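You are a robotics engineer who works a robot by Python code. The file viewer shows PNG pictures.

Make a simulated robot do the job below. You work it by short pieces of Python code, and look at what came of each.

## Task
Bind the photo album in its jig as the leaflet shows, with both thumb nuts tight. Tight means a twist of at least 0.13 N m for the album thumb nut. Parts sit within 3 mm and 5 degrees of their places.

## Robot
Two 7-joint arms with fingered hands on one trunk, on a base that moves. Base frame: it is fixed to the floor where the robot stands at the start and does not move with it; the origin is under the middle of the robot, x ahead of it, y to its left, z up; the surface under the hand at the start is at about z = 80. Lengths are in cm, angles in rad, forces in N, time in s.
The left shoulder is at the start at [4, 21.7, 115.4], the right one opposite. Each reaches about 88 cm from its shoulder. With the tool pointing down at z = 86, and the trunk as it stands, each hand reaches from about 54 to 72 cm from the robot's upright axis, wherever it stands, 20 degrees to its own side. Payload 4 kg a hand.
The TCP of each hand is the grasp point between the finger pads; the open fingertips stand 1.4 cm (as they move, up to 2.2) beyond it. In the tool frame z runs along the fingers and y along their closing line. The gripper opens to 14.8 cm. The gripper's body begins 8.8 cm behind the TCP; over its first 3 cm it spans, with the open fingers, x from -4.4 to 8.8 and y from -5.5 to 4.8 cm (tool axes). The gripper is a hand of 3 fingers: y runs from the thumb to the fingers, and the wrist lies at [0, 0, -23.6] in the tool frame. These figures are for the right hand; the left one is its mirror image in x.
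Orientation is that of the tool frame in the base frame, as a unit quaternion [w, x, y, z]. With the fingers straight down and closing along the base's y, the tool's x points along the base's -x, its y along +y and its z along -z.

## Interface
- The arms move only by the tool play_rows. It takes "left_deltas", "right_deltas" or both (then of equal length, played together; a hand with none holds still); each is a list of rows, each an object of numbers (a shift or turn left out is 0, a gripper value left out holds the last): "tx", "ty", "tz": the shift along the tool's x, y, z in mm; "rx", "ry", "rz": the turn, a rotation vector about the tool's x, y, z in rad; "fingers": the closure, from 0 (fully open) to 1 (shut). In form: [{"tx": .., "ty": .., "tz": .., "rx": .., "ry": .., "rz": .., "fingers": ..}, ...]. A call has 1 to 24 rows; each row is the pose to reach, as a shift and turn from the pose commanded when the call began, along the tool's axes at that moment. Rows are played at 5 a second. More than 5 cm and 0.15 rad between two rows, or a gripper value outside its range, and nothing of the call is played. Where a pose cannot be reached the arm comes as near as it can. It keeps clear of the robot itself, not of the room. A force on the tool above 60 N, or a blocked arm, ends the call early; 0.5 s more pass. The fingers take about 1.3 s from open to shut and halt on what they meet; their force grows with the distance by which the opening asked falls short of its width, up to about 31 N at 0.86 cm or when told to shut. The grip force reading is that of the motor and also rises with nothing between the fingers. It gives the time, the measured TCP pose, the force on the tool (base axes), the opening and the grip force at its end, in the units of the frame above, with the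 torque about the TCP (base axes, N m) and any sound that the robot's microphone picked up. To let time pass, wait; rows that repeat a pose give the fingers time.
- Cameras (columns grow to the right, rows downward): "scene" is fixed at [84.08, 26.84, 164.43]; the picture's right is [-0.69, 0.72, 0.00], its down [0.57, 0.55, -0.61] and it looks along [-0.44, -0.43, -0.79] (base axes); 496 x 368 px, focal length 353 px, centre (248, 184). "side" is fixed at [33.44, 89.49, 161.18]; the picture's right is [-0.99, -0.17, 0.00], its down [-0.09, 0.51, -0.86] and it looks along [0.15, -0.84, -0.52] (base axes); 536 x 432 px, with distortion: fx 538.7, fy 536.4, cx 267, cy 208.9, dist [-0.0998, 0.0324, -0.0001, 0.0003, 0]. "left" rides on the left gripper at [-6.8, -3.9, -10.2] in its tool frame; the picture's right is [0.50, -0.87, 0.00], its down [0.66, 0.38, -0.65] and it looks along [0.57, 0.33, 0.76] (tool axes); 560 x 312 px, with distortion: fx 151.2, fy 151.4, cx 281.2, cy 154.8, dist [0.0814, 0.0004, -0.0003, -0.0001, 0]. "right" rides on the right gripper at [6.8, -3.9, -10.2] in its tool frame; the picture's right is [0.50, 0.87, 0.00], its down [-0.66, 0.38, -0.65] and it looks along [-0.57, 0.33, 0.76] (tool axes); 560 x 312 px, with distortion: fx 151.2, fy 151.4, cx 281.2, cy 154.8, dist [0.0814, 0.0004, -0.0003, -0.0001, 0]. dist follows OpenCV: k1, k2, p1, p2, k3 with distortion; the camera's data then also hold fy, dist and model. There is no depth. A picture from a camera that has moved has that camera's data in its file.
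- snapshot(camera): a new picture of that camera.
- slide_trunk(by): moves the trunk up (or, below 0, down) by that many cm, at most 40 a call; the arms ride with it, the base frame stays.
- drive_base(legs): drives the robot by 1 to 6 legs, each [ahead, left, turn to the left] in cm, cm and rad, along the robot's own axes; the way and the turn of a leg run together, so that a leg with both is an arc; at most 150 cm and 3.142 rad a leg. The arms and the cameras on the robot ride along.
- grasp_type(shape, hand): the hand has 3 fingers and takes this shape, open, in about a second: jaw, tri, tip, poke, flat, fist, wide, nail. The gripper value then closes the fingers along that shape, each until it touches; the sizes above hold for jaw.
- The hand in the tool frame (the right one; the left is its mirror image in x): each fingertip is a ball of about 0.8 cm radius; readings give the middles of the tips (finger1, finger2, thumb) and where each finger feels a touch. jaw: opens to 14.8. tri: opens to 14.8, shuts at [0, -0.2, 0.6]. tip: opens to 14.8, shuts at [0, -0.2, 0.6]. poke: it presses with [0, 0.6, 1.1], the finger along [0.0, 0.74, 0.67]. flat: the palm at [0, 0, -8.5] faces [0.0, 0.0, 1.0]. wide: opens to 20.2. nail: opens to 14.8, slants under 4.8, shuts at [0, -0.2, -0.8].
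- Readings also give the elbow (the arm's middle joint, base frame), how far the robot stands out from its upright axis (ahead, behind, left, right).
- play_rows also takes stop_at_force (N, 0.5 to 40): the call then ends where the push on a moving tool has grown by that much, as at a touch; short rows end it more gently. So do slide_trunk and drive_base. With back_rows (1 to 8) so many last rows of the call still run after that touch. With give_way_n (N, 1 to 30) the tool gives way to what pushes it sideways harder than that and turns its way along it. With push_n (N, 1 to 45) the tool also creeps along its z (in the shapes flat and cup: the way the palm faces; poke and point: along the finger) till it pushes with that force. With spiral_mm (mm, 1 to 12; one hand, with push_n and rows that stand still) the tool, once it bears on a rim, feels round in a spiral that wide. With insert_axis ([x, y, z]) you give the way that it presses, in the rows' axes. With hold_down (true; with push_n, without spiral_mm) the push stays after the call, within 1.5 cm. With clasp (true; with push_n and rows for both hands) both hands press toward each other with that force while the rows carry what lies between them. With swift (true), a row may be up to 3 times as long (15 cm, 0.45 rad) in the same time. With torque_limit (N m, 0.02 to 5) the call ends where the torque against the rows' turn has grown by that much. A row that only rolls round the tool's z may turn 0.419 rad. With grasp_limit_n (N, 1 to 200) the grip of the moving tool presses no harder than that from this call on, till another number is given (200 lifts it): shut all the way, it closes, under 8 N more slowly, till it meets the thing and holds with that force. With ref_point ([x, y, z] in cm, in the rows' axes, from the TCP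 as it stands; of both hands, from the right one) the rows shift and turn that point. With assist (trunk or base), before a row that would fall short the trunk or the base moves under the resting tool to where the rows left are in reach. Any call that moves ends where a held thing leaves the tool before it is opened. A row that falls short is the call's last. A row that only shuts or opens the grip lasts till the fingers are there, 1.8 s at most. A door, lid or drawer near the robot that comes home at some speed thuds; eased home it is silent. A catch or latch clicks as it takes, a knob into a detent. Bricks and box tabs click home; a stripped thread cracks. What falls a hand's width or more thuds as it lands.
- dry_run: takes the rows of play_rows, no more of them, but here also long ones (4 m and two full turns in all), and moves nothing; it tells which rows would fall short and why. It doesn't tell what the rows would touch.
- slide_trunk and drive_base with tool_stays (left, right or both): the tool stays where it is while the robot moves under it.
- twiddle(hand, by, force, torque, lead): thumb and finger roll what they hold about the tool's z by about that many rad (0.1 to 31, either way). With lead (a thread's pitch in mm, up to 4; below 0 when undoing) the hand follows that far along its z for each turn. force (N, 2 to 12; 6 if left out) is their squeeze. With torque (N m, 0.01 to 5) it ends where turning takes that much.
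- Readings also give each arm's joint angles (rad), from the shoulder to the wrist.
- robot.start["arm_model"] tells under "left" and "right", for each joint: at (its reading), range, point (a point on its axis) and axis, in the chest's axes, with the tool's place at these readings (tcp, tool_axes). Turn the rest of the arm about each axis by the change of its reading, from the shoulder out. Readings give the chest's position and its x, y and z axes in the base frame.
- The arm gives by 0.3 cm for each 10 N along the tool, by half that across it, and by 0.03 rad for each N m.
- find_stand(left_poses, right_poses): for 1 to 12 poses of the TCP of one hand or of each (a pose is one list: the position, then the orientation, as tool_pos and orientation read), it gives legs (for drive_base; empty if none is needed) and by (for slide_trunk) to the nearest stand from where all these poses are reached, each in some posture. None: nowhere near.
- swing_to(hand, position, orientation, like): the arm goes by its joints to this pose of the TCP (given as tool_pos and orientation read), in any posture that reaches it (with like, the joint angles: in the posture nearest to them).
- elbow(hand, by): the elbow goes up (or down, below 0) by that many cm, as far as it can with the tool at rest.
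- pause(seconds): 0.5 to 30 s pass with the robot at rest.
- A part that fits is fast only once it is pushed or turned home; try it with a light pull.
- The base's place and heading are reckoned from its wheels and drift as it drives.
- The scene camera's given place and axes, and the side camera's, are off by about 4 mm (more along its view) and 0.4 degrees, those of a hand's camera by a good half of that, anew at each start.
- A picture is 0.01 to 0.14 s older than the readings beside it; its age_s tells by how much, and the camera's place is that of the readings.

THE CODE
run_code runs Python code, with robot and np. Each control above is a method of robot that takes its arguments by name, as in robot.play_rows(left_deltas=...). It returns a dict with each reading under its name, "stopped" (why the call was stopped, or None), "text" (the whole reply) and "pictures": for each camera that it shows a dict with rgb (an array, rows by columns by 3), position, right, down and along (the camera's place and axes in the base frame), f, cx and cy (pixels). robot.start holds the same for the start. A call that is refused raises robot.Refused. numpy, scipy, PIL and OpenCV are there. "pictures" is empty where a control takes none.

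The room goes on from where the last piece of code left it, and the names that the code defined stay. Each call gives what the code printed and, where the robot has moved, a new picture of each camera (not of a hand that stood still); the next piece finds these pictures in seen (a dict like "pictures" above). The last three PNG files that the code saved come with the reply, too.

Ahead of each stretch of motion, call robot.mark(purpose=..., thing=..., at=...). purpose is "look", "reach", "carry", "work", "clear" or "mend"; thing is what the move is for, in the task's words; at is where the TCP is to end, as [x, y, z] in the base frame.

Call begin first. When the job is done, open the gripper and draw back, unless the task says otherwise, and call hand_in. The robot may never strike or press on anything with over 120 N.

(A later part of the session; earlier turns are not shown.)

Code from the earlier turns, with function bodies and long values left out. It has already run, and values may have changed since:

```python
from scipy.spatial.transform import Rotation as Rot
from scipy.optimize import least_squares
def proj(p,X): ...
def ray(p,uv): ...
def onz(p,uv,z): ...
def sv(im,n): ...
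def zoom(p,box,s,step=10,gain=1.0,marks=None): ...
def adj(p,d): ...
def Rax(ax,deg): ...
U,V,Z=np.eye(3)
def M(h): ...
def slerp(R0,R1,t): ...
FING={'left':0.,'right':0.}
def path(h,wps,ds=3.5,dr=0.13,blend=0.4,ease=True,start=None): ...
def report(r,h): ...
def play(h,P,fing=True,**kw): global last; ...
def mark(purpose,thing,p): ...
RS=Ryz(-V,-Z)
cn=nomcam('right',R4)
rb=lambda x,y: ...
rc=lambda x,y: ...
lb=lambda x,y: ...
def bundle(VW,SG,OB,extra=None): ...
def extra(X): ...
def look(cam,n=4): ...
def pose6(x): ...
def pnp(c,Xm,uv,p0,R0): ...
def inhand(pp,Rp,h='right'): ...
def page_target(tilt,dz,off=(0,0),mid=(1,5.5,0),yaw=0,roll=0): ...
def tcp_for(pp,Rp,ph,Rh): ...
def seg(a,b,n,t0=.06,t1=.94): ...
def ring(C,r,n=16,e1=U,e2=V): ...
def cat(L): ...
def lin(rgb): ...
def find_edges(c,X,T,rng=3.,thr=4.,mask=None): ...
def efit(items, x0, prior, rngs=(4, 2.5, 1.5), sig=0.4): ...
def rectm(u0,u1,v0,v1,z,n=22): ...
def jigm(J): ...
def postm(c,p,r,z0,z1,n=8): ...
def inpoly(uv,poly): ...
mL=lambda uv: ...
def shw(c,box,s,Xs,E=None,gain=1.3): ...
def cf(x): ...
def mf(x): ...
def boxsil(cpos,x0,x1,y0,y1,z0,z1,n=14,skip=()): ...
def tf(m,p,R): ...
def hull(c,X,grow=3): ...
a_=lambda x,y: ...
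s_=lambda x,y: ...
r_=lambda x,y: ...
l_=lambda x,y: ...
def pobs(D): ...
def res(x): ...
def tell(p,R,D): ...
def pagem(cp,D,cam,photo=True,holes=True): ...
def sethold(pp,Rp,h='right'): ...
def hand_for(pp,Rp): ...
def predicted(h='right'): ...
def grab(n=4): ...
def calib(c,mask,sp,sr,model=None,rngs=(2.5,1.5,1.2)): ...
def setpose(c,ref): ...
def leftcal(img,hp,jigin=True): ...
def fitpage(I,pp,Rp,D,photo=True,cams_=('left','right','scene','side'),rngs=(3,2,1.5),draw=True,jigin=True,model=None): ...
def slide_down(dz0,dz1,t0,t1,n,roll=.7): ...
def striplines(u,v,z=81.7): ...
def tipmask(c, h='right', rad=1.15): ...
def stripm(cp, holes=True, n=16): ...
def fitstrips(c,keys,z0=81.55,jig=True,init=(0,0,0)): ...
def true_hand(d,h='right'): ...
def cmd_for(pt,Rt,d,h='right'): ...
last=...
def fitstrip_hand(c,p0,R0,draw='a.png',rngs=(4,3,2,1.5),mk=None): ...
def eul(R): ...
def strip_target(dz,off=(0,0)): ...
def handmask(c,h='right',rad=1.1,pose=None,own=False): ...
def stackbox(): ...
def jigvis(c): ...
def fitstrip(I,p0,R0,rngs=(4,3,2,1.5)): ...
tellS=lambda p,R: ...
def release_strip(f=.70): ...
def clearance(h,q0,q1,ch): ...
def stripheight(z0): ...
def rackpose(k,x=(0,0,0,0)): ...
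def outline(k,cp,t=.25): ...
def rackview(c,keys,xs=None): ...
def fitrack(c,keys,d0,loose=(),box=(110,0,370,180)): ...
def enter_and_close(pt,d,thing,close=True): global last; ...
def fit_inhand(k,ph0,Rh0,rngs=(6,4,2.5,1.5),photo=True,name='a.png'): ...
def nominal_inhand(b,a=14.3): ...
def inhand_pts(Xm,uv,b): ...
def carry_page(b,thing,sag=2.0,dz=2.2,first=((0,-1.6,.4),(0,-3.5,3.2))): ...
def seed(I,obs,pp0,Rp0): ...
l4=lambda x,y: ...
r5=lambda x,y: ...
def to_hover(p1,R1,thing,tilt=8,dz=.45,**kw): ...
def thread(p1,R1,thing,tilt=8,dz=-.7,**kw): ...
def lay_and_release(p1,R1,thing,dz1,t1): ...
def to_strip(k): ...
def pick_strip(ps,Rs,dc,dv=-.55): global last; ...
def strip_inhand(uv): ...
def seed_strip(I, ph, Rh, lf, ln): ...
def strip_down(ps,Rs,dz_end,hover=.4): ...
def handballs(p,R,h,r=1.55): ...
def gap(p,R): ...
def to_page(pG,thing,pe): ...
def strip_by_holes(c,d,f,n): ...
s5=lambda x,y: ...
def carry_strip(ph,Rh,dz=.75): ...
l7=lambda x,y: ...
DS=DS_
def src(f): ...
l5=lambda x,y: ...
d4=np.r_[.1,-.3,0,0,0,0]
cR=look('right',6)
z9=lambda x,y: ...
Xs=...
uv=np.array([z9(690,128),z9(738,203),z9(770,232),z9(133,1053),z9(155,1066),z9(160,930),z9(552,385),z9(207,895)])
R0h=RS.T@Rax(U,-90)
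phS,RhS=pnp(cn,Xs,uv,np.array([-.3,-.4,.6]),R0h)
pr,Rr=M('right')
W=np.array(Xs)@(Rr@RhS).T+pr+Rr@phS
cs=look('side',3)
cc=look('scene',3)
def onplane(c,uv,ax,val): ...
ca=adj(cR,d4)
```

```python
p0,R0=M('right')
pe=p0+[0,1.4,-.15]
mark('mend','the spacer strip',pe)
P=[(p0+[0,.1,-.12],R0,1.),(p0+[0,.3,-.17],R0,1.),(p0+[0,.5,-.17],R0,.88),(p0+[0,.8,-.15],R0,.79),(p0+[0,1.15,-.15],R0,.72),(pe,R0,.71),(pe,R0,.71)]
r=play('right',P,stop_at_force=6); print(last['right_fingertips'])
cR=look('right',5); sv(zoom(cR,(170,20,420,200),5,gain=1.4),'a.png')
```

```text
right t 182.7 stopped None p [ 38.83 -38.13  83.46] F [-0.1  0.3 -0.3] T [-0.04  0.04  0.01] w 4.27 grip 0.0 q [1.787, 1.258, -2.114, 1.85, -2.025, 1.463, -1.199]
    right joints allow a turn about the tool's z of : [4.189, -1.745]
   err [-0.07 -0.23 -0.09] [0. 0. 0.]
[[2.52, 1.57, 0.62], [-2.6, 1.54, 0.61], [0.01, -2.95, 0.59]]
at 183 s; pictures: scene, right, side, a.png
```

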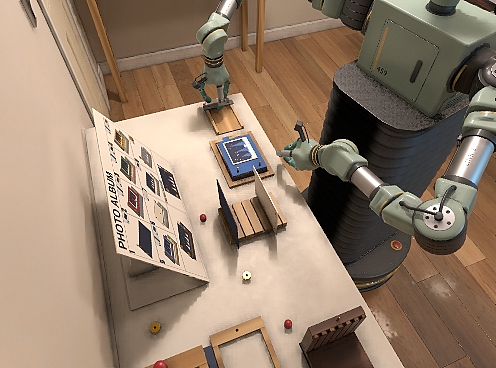

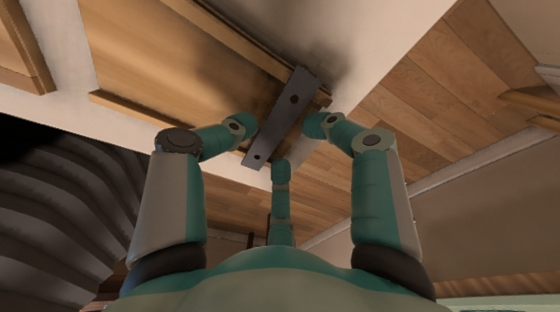

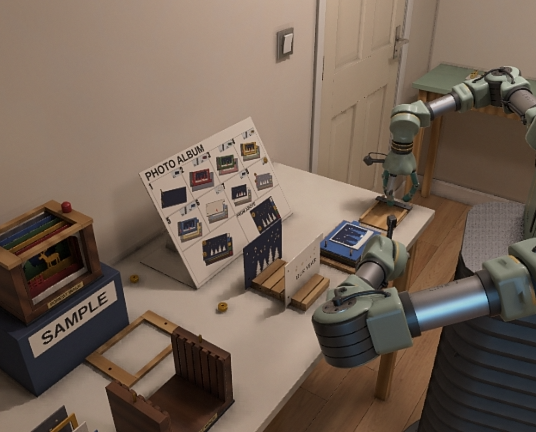

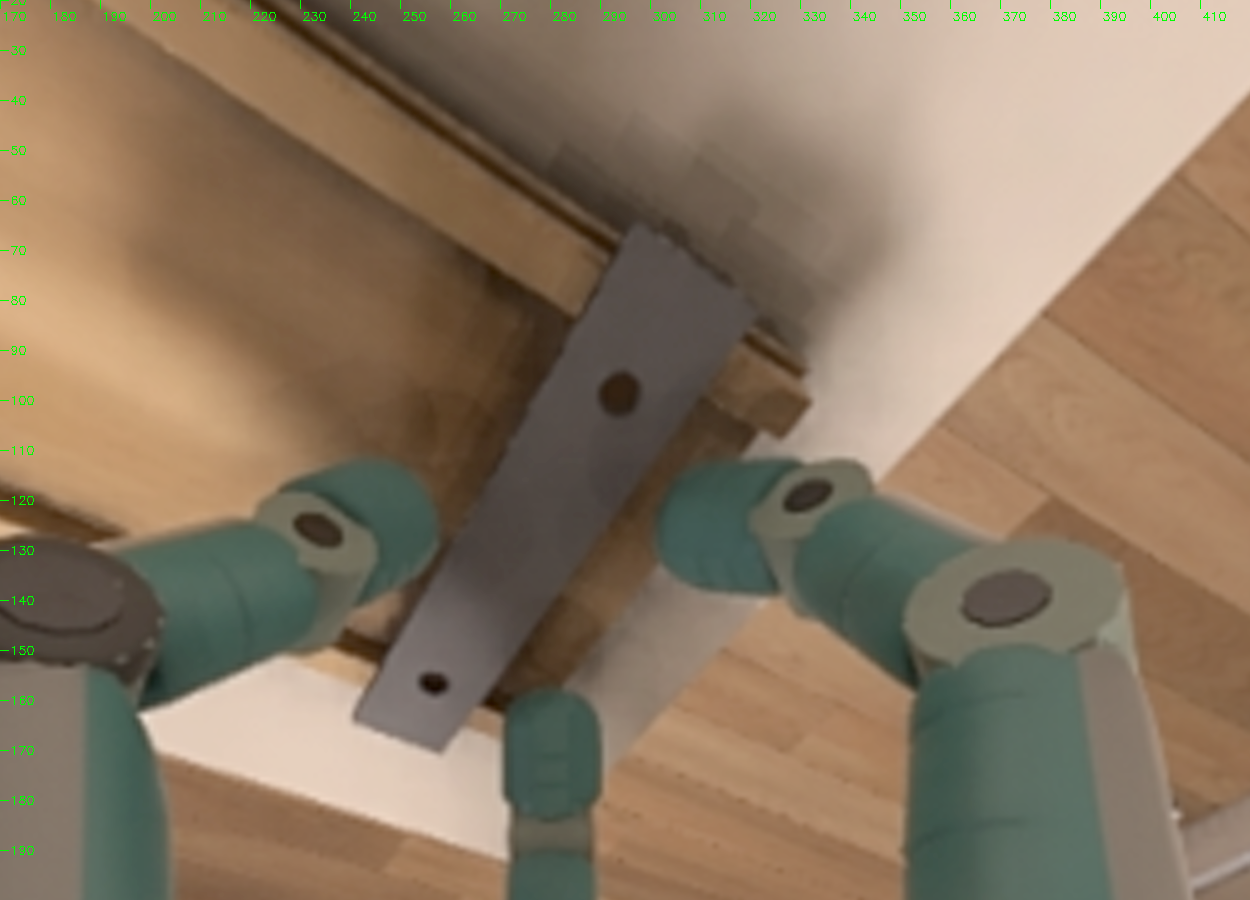

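```python
uv=np.array([s5(619,393),s5(433,683),s5(636,220),s5(757,312),s5(353,718),s5(443,752)])
def resS(x):
    L_,W_=x[6],x[7]; R=Rax(Z,np.degrees(x[3]))
    X=np.array([[3.5,0,0],[-3.5,0,0],[L_,W_,0],[L_,-W_,0],[-L_,W_,0],[-L_,-W_,0]])@R.T+x[:3]
    return np.r_[((proj(cR,X)-uv)/[[.3],[.3],[.8],[.8],[.8],[.8]]).ravel(),x[4:6]]
s=least_squares(resS,[38.7,-37.5,81.8,0,0,0,5.5,1.1]); print(s.x.round(3),np.degrees(s.x[3]).round(2),s.fun.round(1))
print('TCP rep',M('right')[0].round(2),eul(M('right')[1]@RS.T))
print(strip_by_holes(cR,np.zeros(6),uv[0],uv[1])[0])
```

```text
[ 38.732 -37.283  81.772  -0.013   0.      0.      5.449   1.078] -0.74 [ 0.2 -0.2  0.3 -0.5 -0.5  0.7  0.1 -0.2 -0.6  0.8 -0.5  0.7  0.   0. ]
TCP rep [ 38.83 -38.13  83.46] [-0.3  0.2 -0.1]
hole spacing 7.05
[ 38.68 -37.3   81.55] -0.7
[ 38.685 -37.296  81.55 ]
at 183 s; pictures: none, as the robot has not moved
```

```python
Rs=Rax(Z,-.7); pG=np.array([38.92,-37.92,82.33]); RG=Rs@RS
mark('mend','the spacer strip',pG)
r=play('right',[(pG+[0,0,.6],RG,.71),(pG+[0,0,.2],RG,.71),(pG,RG,.71)],stop_at_force=3); print(last['right_fingertips'])
a=zoom(look('right',2),(200,40,360,200),4,gain=1.4)
pr,Rr=M('right')
if not r['stopped'] and 82.15<pr[2]<82.45 and 'right_touch' not in last:
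    last=robot.play_rows(right_deltas=[{'fingers':1.0}],grasp_limit_n=10); FING['right']=1.; report(last,'right'); print(last['right_fingertips'])
sv(np.hstack([a,zoom(look('right',2),(200,40,360,200),4,gain=1.4)]),'a.png')
```

```text
right t 183.9 stopped None p [ 39.06 -37.71  82.35] F [ 0.1 -0.4 -1.4] T [ 0.    0.02 -0.01] w 4.27 grip 0.1 q [1.752, 1.248, -2.107, 1.831, -2.014, 1.421, -1.178]
    right joints allow a turn about the tool's z of : [4.189, -1.92]
   err [0.14 0.21 0.02] [ 0.2   0.16 -0.08]
[[2.52, 1.57, 0.62], [-2.6, 1.54, 0.61], [0.06, -2.9, 0.56]]
right t 185.2 stopped None p [ 39.06 -37.71  82.37] F [ 0.6 -1.  -0.3] T [-0.04 -0.01 -0.03] w 2.91 grip 10.0 q [1.752, 1.248, -2.107, 1.831, -2.014, 1.421, -1.178]
    left_mean force : [0.22, -0.01, -0.11]
    right_mean force : [0.03, -0.28, 0.32]
    right_touch : [[1.71, 0.44, 0.58], [-2.06, 0.55, 0.68], [0.07, -1.7, 0.57]]
    right joints allow a turn about the tool's z of : [4.189, -1.92]
[[1.61, 1.13, 0.58], [-2.02, 1.23, 0.42], [0.01, -2.4, 0.62]]
at 185 s; pictures: scene, right, side, a.png
```

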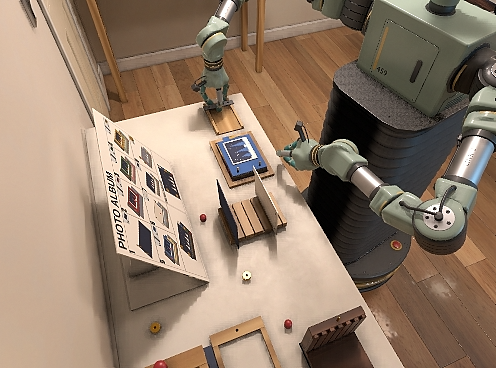

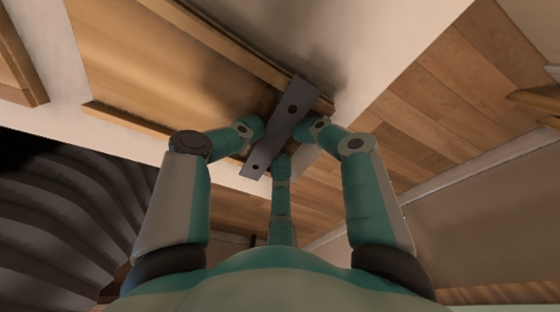

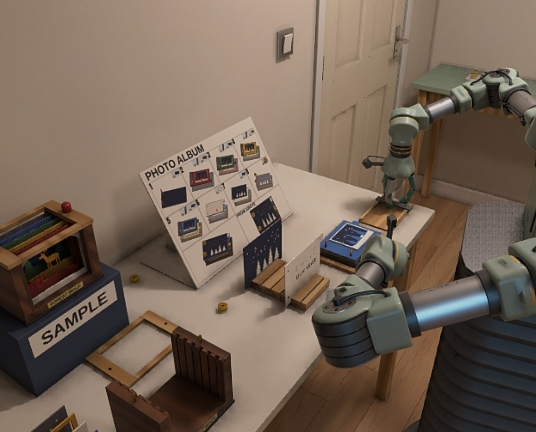

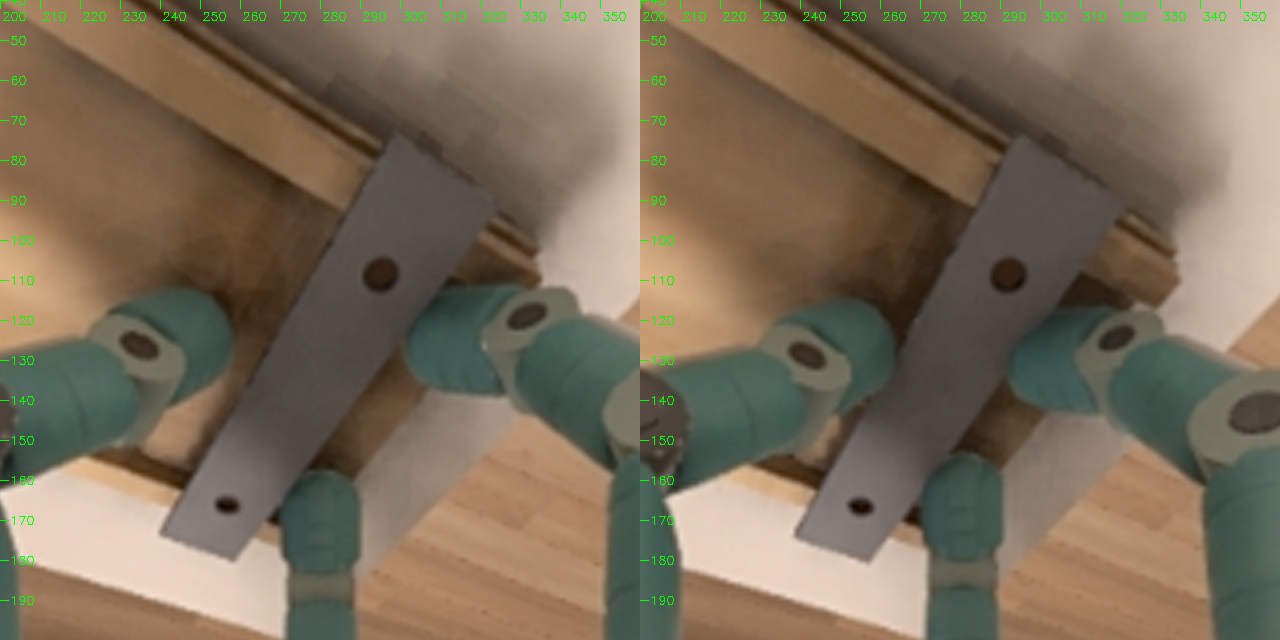

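```python
p0,R0=M('right'); mark('carry','the spacer strip',p0+[0,0,3])
r=play('right',path('right',[(p0+[0,0,3],R0)],ds=.8)); print(last['right_fingertips'])
sv(zoom(look('right',4),(220,50,340,200),7,gain=1.5),'a.png')
```

```text
right t 186.8 stopped None p [ 39.03 -38.02  85.45] F [ 0.6 -0.7 -0.6] T [ 0.01 -0.    0.02] w 2.59 grip 10.0 q [1.824, 1.271, -2.094, 1.855, -2.019, 1.517, -1.222]
    right_touch : [[0.78, 0.7, 0.35], [-1.06, 0.56, 0.18], [0.03, -1.57, 0.5]]
    right joints allow a turn about the tool's z of : [4.363, -1.745]
   err [-0.02 -0.31  0.08] [0. 0. 0.]
[[0.84, 0.86, 0.25], [-0.98, 0.97, 0.19], [-0.01, -2.09, 0.5]]
at 187 s; pictures: scene, right, side, a.png
```

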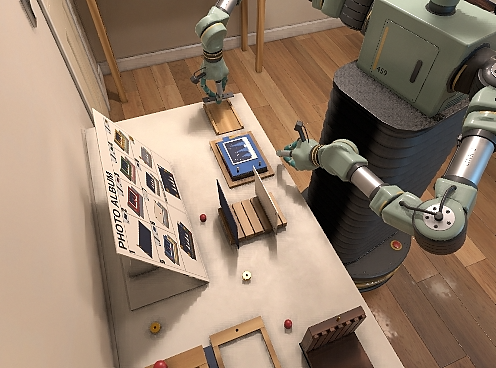

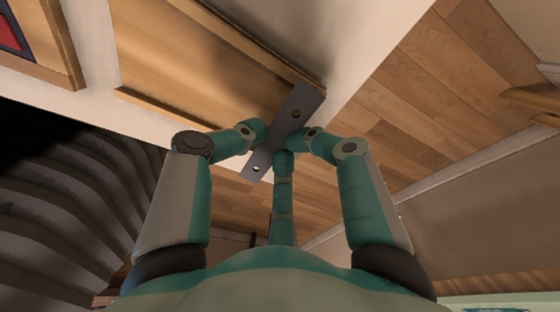

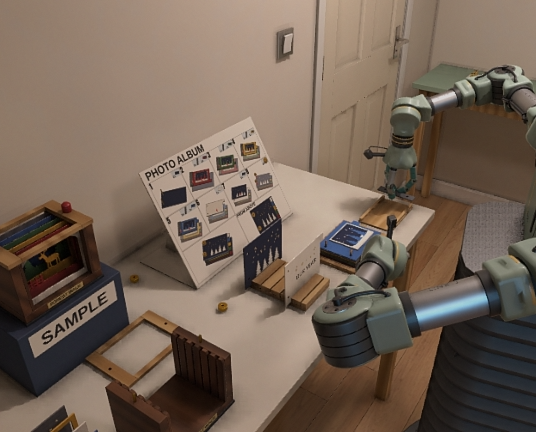

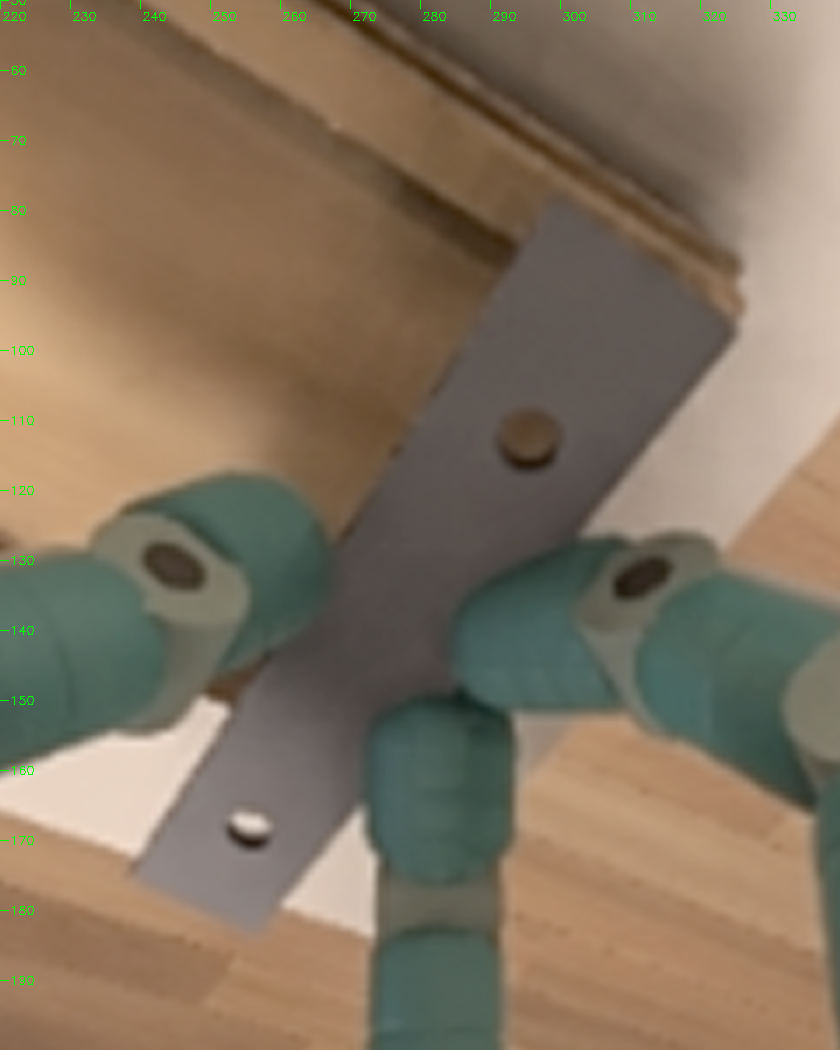

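```python
z7=lambda x,y:(220+x/7,50+y/7)
ph,Rh=strip_inhand(np.array([z7(529,439),z7(250,829),z7(552,196),z7(741,328),z7(131,878),z7(259,936)]))
e=Rot.from_matrix(RS@Rh).as_euler('xyz',degrees=True)
if abs(e[0])<14: I=carry_strip(ph,Rh)
```

```text
res [-0.2 -0.1  0.2  0.1  0.2 -0.1 -0.1  0.2 -0.2 -0.   0.2 -0.1]
[-0.53 -0.55  0.54] [-5.6 -0.6 -1.1]
[40.245 -4.745 86.33 ]
dry: 14 every row is in reach
right t 190.5 stopped None p [40.15 -4.15 85.97] F [-1.  -0.2 -0.3] T [0.   0.02 0.01] w 2.48 grip 10.0 q [1.658, 0.468, -1.881, 1.714, -1.981, 1.539, -0.6]
    right_touch : [[0.69, 0.67, 0.32], [-1.04, 0.63, 0.2], [0.04, -1.58, 0.54]]
    right joints allow a turn about the tool's z of : [4.189, -2.443]
   err [-0.09  0.59 -0.36] [-0.19 -0.1   0.16]
[[0.71, 0.86, 0.24], [-0.98, 0.97, 0.19], [-0.03, -2.12, 0.58]]
at 191 s; pictures: scene, right, side, a.png
```

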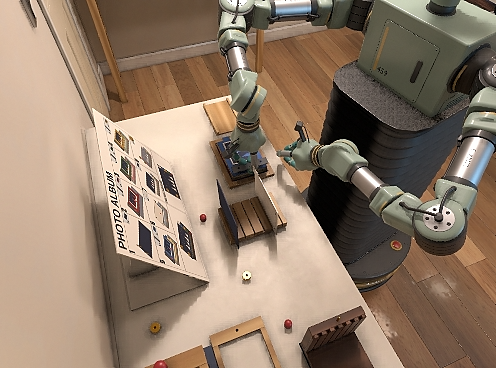

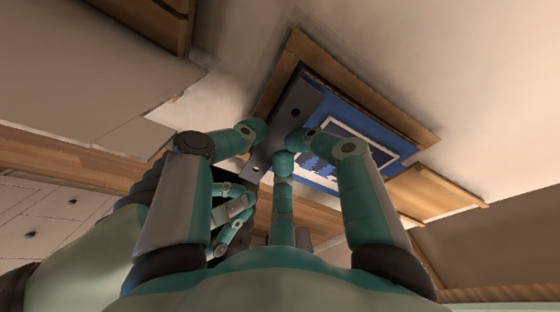

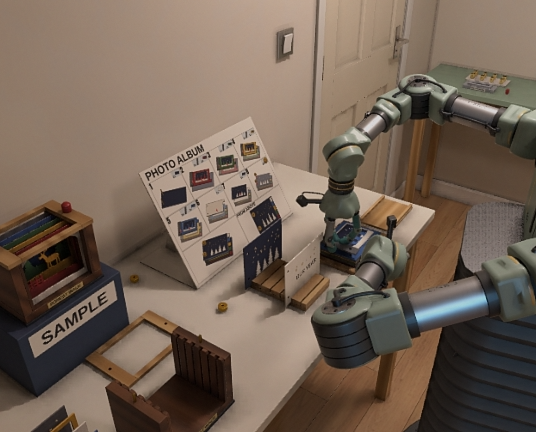

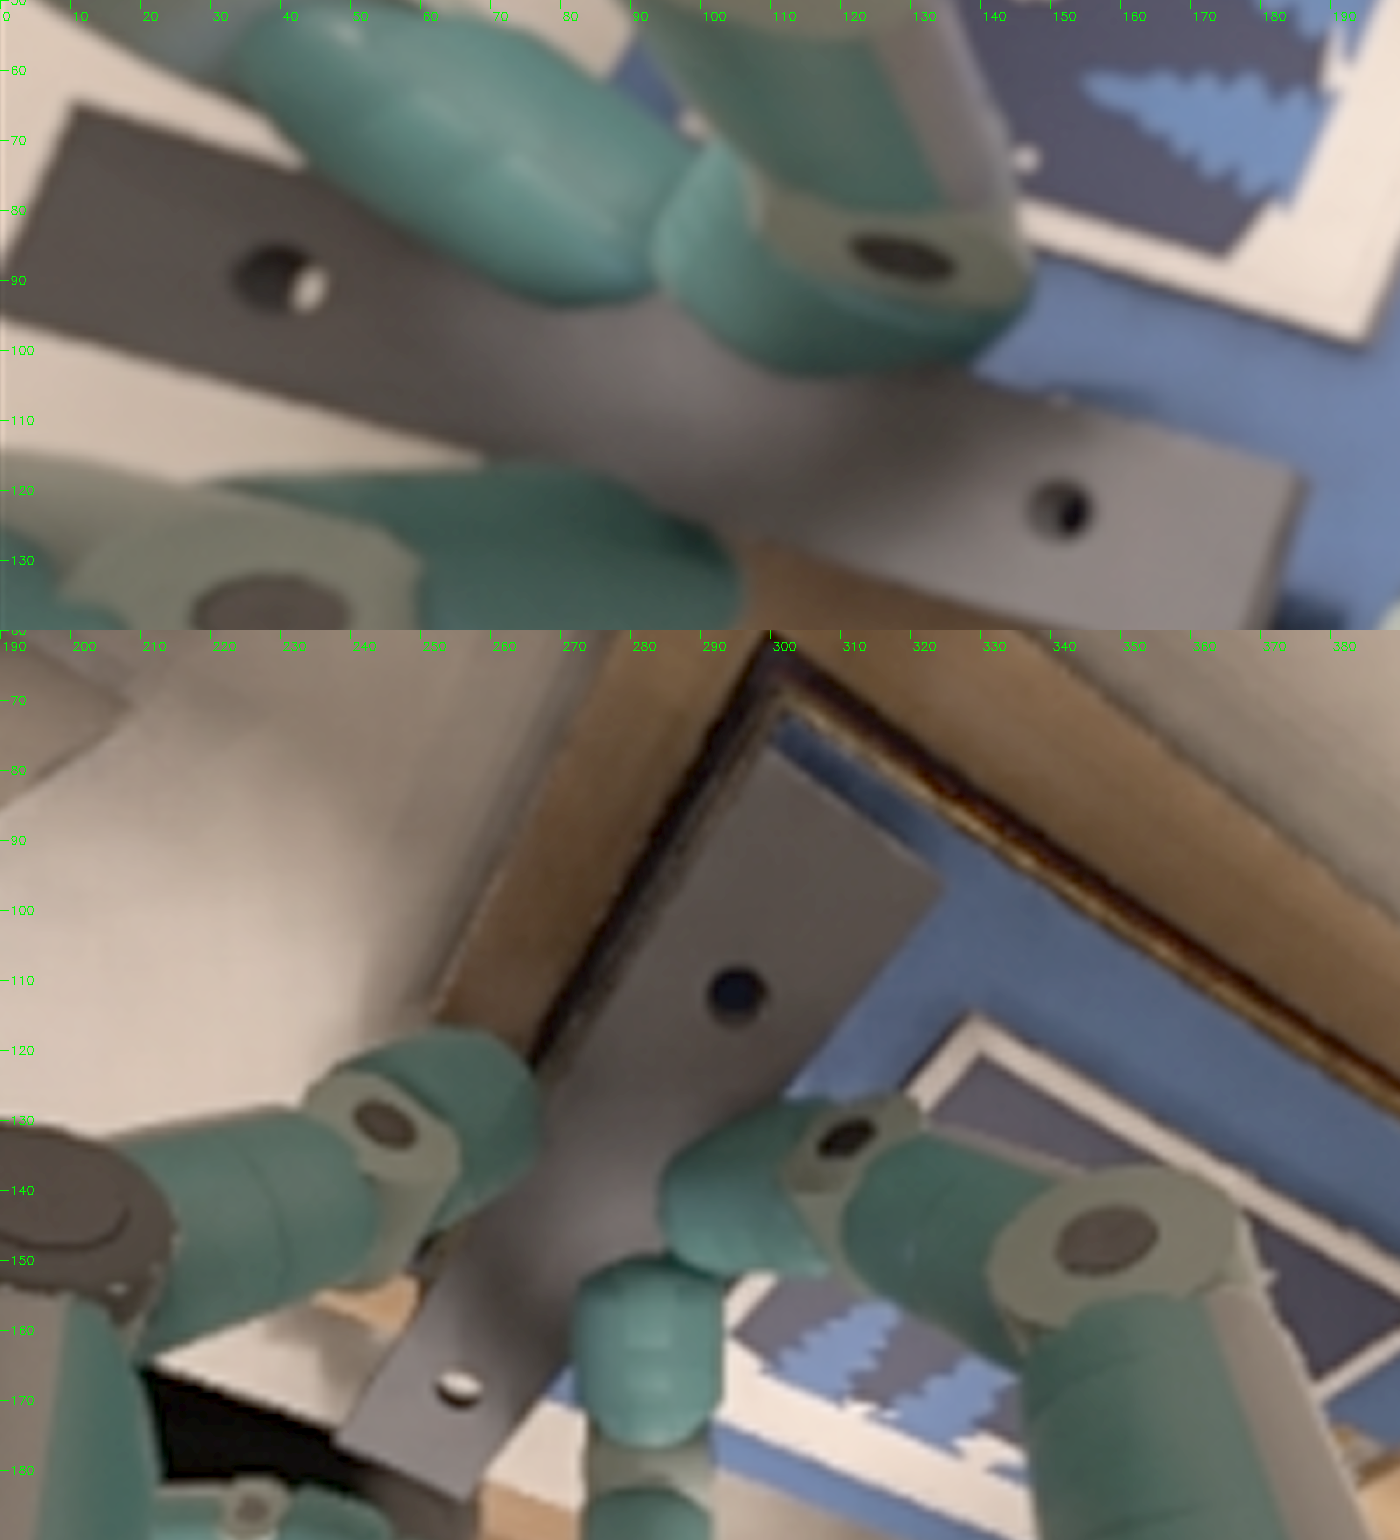

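```python
print(l7(0,0))
psA,RsA,d=seed_strip(I,ph,Rh,l7(277,279),l7(1061,511))
DS_=DS;DS=d
out=fitstrip(I,psA,RsA,rngs=(1.5,1.3)); DS=DS_
psB,RsB=out[:2]
```

```text
(0.0, 50.0)
right only [ 0.22 -0.34 -0.25] [-0.08 -0.11 -0.07]
pred [[-0.05, 0.53, 0.3], [-0.07, 0.51, 0.26]] [-5.8 -0.4  0.1]
[-0.2 -0.   0.5  0.1]
pred [[0.09, 0.52, 0.3], [0.07, 0.53, 0.36]] [-5.8  0.5 -0.2]
fit 202 0.14 0.9 dL [-0.02  0.07  0.02] dR [ 0.35 -0.34 -0.2 ] [-0.    0.39 -0.08] tipsL [[58.0, 87.2], [162.4, 118.8]]
holes - tips [[0.01, 0.57, 0.37], [-0.01, 0.61, 0.48]] [-6.9  0.9 -0.5] sd [0.02 0.01 0.03]
at 191 s; pictures: a.png
```

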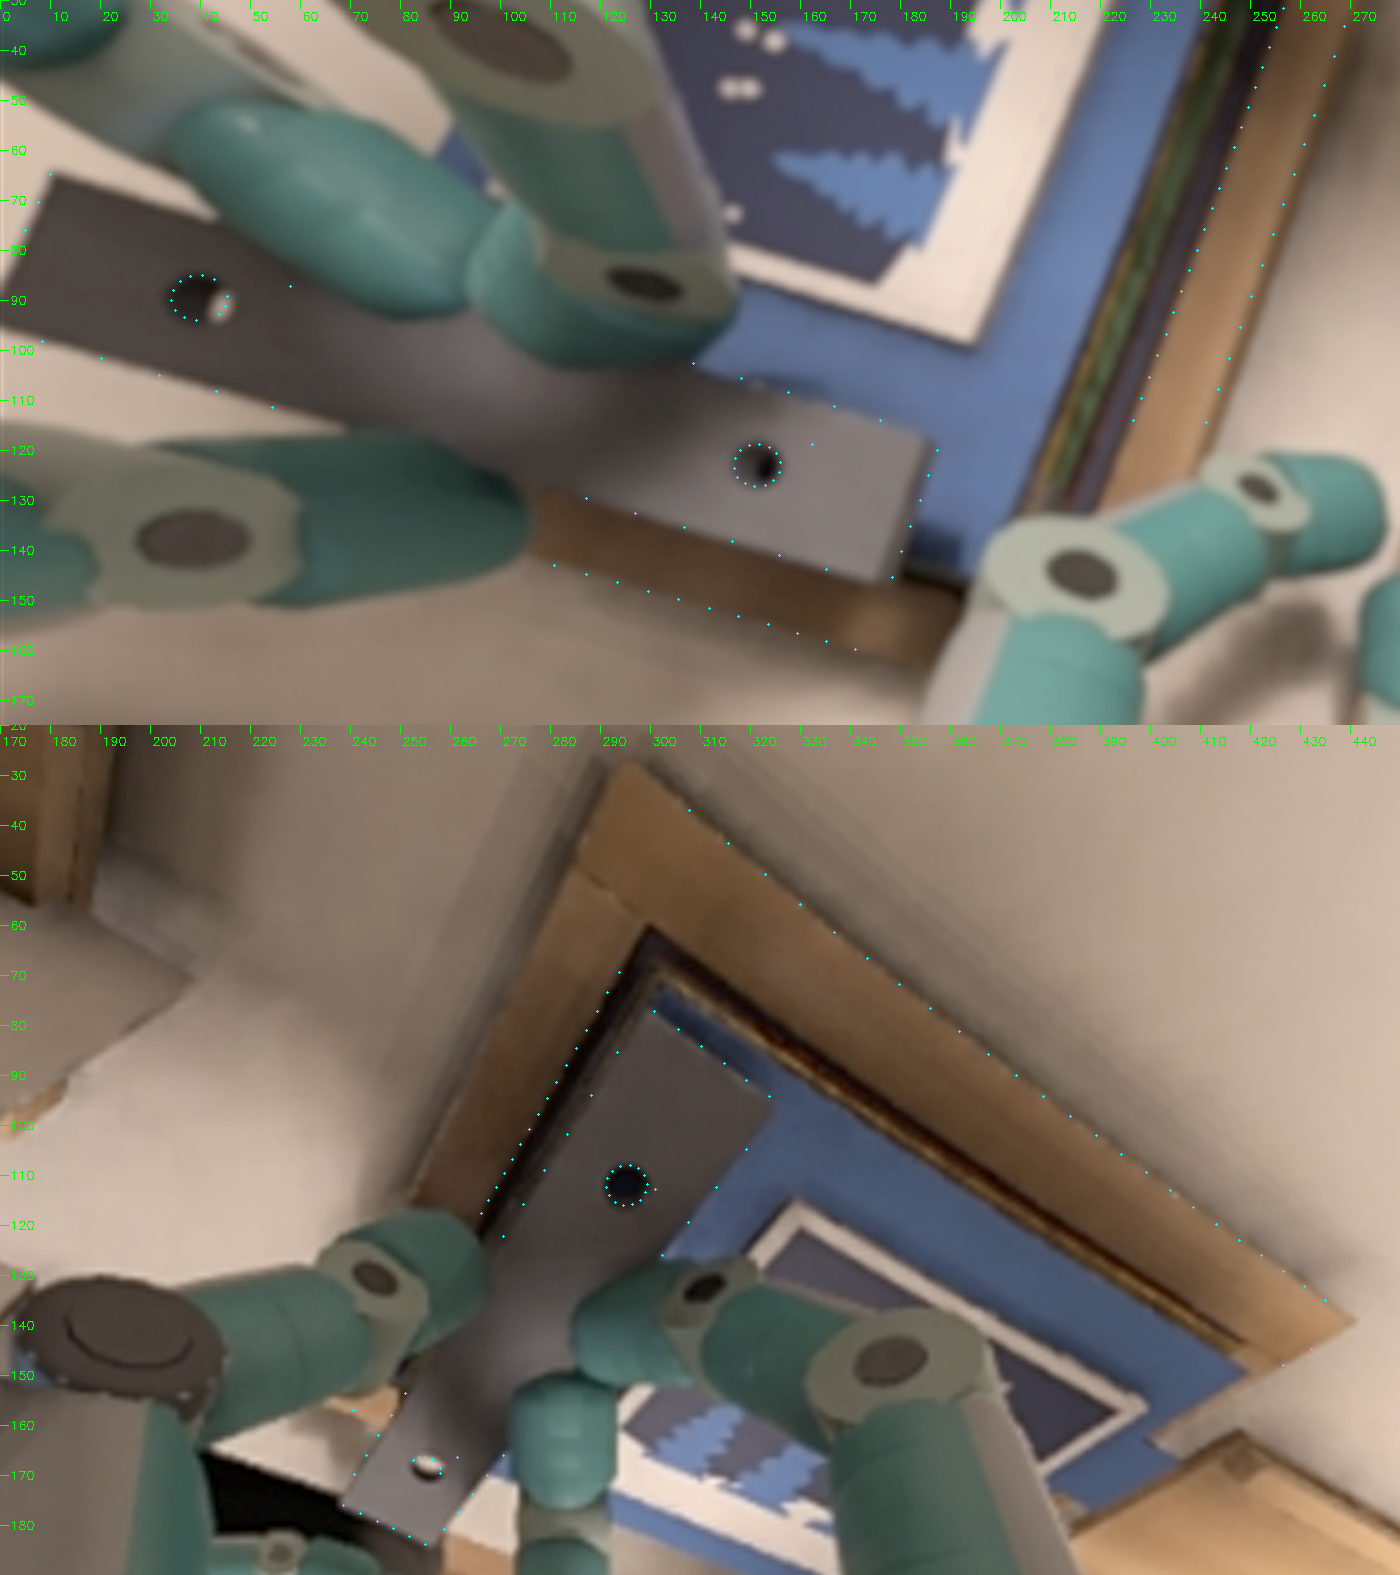

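```python
psM=(psA+psB)/2; RsM=slerp(RsA,RsB,.5) if slerp.__code__.co_argcount==3 else RsB
e=Rot.from_matrix(RsM).as_euler('xyz'); Rl=Rot.from_euler('xyz',[0,e[1],e[2]]).as_matrix()
sethold(psM,Rl); w1=hand_for(*strip_target(.45))
mark('carry','the spacer strip',w1[0])
r=play('right',path('right',[(*w1,1.)],ds=.3,ease=False),stop_at_force=3)
I={c:look(c,5) for c in ('left','right')}
sv(np.vstack([zoom(I['left'],(0,50,200,140),7,gain=1.6),zoom(I['right'],(190,60,390,190),7,gain=1.6)]),'a.png')
```

```text
right t 191.4 stopped None p [40.1  -4.96 86.08] F [ 0.3 -0.2 -0.5] T [-0.02 -0.01 -0.05] w 2.51 grip 9.5 q [1.665, 0.485, -1.887, 1.737, -1.99, 1.539, -0.593]
    right_touch : [[0.77, 0.62, 0.17], [-0.91, 0.61, 0.23], [-0.02, -1.57, 0.53]]
    right joints allow a turn about the tool's z of : [4.189, -2.443]
   err [ 0.   -0.25  0.04] [-0.    0.21 -0.52]
at 191 s; pictures: scene, right, side, a.png
```

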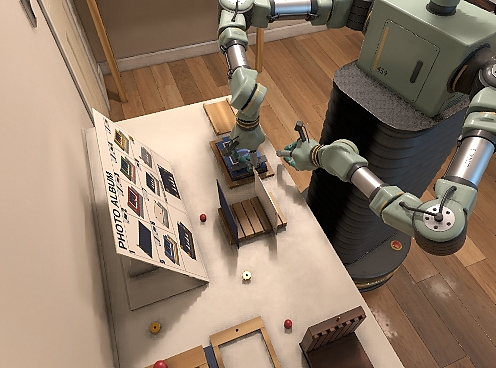

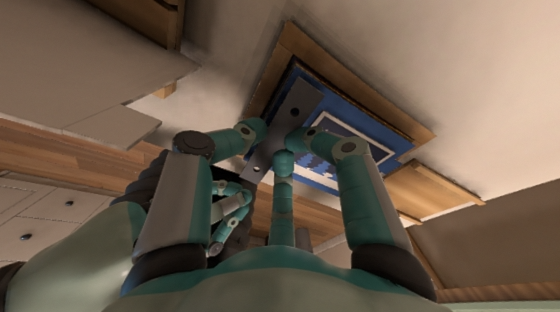

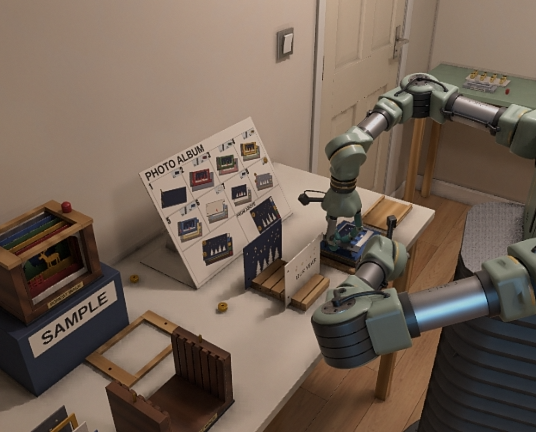

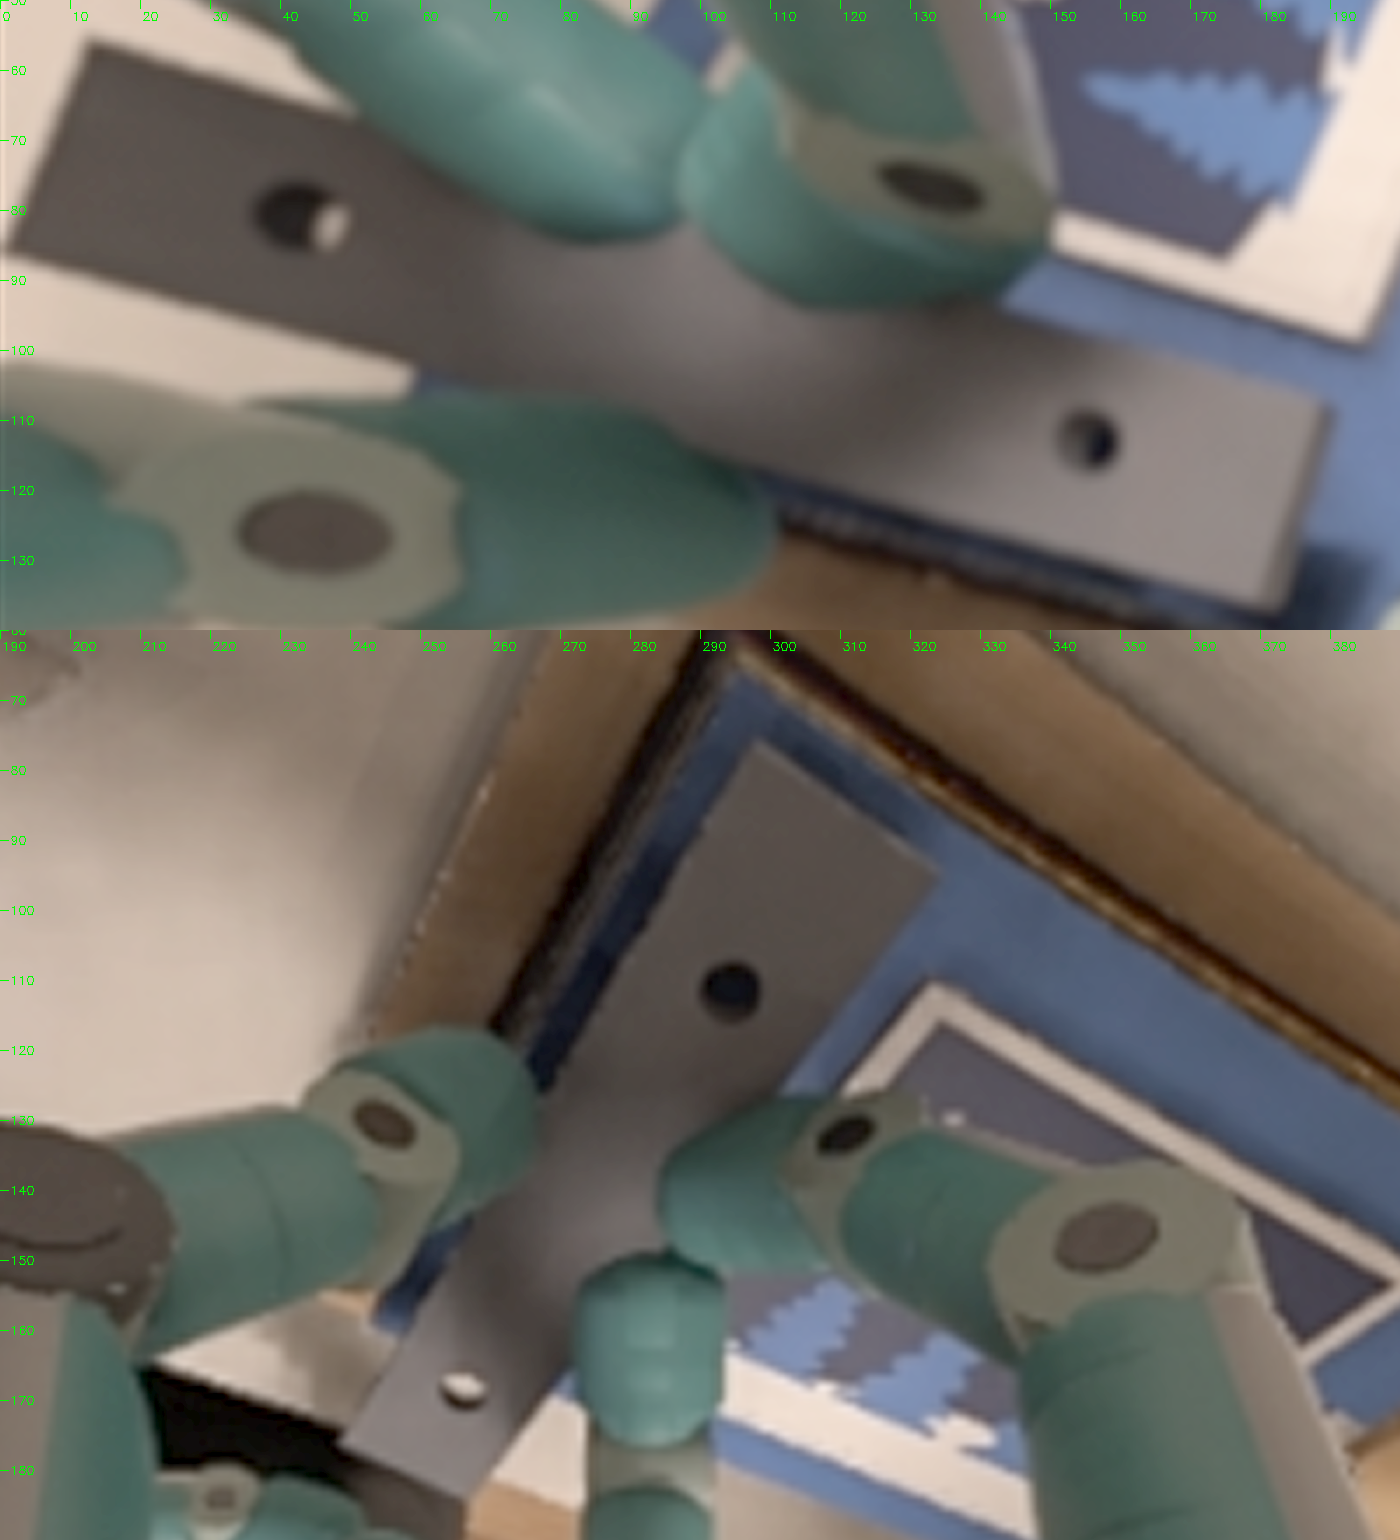

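```python
r7=lambda x,y:(190+x/7,60+(y-630)/7)
ph,Rh=strip_inhand(np.array([r7(730,991),r7(463,1390),r7(757,738),r7(939,877),r7(337,1446),r7(465,1501)]))
psA,RsA,d=seed_strip(I,ph,Rh,l7(297,216),l7(1087,440))
DS_=DS;DS=d
out=fitstrip(I,psA,RsA,rngs=(1.5,1.3)); DS=DS_
psB,RsB=out[:2]
```

```text
res [ 0.3 -0.5 -0.6  0.3 -0.3  0.6  0.3 -0.3 -0.1 -0.4  0.5  0.1]
[-0.51 -0.6   0.59] [-6.3  1.3 -0.8]
right only [ 0.18 -0.18 -0.24] [-0.14 -0.13  0.11]
pred [[-0.1, -0.07, 0.29], [-0.13, -0.13, 0.41]] [-6.7  1.   0.3]
[ 0.2 -0.1 -0.1  0.3]
pred [[-0.0, -0.08, 0.47], [-0.03, -0.19, 0.57]] [-6.6  0.8  0.8]
fit 248 0.16 0.88 dL [-0.01  0.07  0.02] dR [ 0.36 -0.13 -0.28] [-0.28  0.55  0.1 ] tipsL [[58.1, 87.2], [162.5, 118.7]]
holes - tips [[-0.01, -0.01, 0.48], [-0.03, -0.11, 0.57]] [-7.2  0.7  0.7] sd [0.02 0.01 0.03]
at 191 s; pictures: a.png
```

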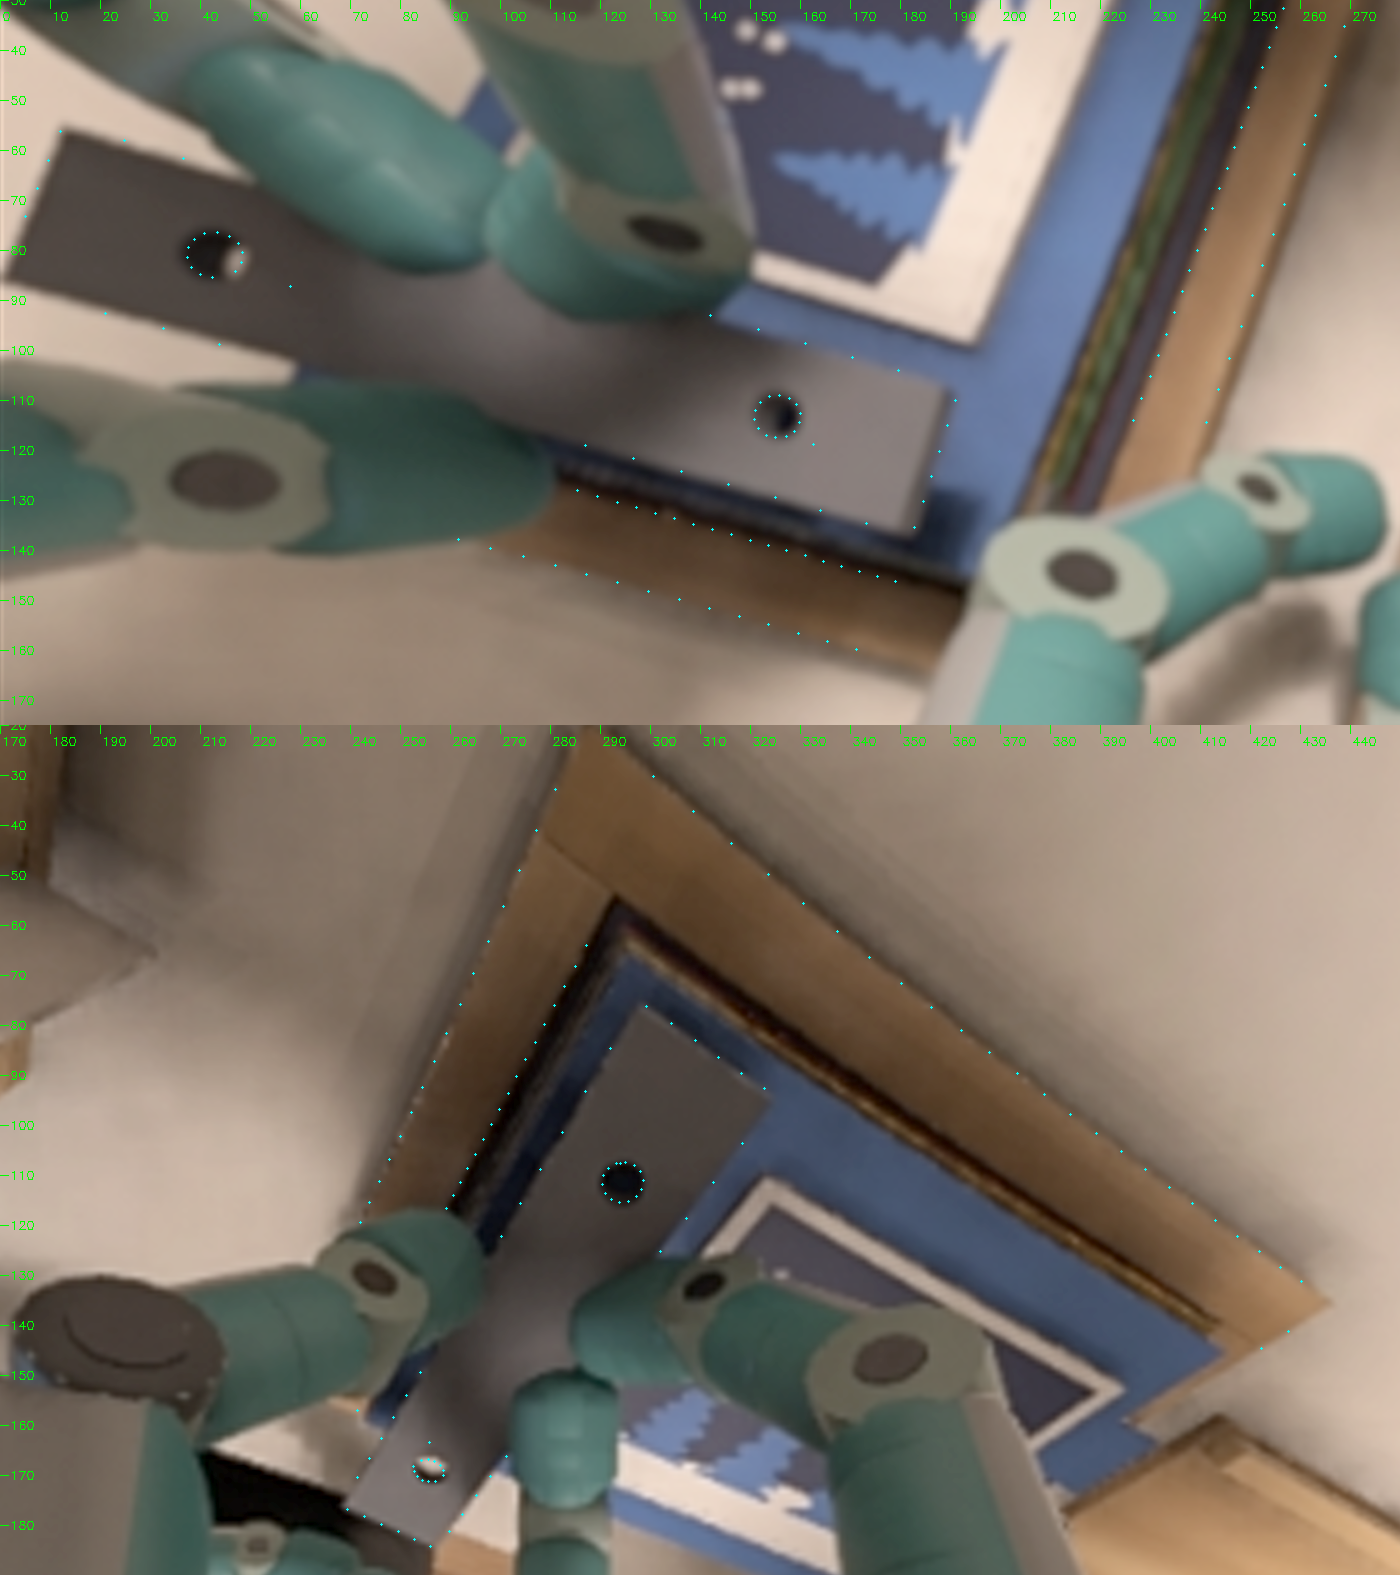

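```python
psM=(psA+psB)/2; RsM=slerp(RsA,RsB,.5)
r=strip_down(psM,RsM,-.85,hover=.38)
```

```text
right t 193.0 stopped None p [40.18 -4.86 84.83] F [0.1 1.4 0.6] T [0.01 0.   0.  ] w 2.53 grip 10.0 q [1.644, 0.485, -1.894, 1.745, -2.025, 1.515, -0.555]
    right_touch : [[0.68, 0.62, 0.34], [-0.96, 0.49, 0.17], [-0.05, -1.67, 0.52]]
    right joints allow a turn about the tool's z of : [4.014, -2.443]
   err [0.07 0.01 0.12] [-0.03 -0.17  0.42]
at 193 s; pictures: scene, right, side, a.png
```

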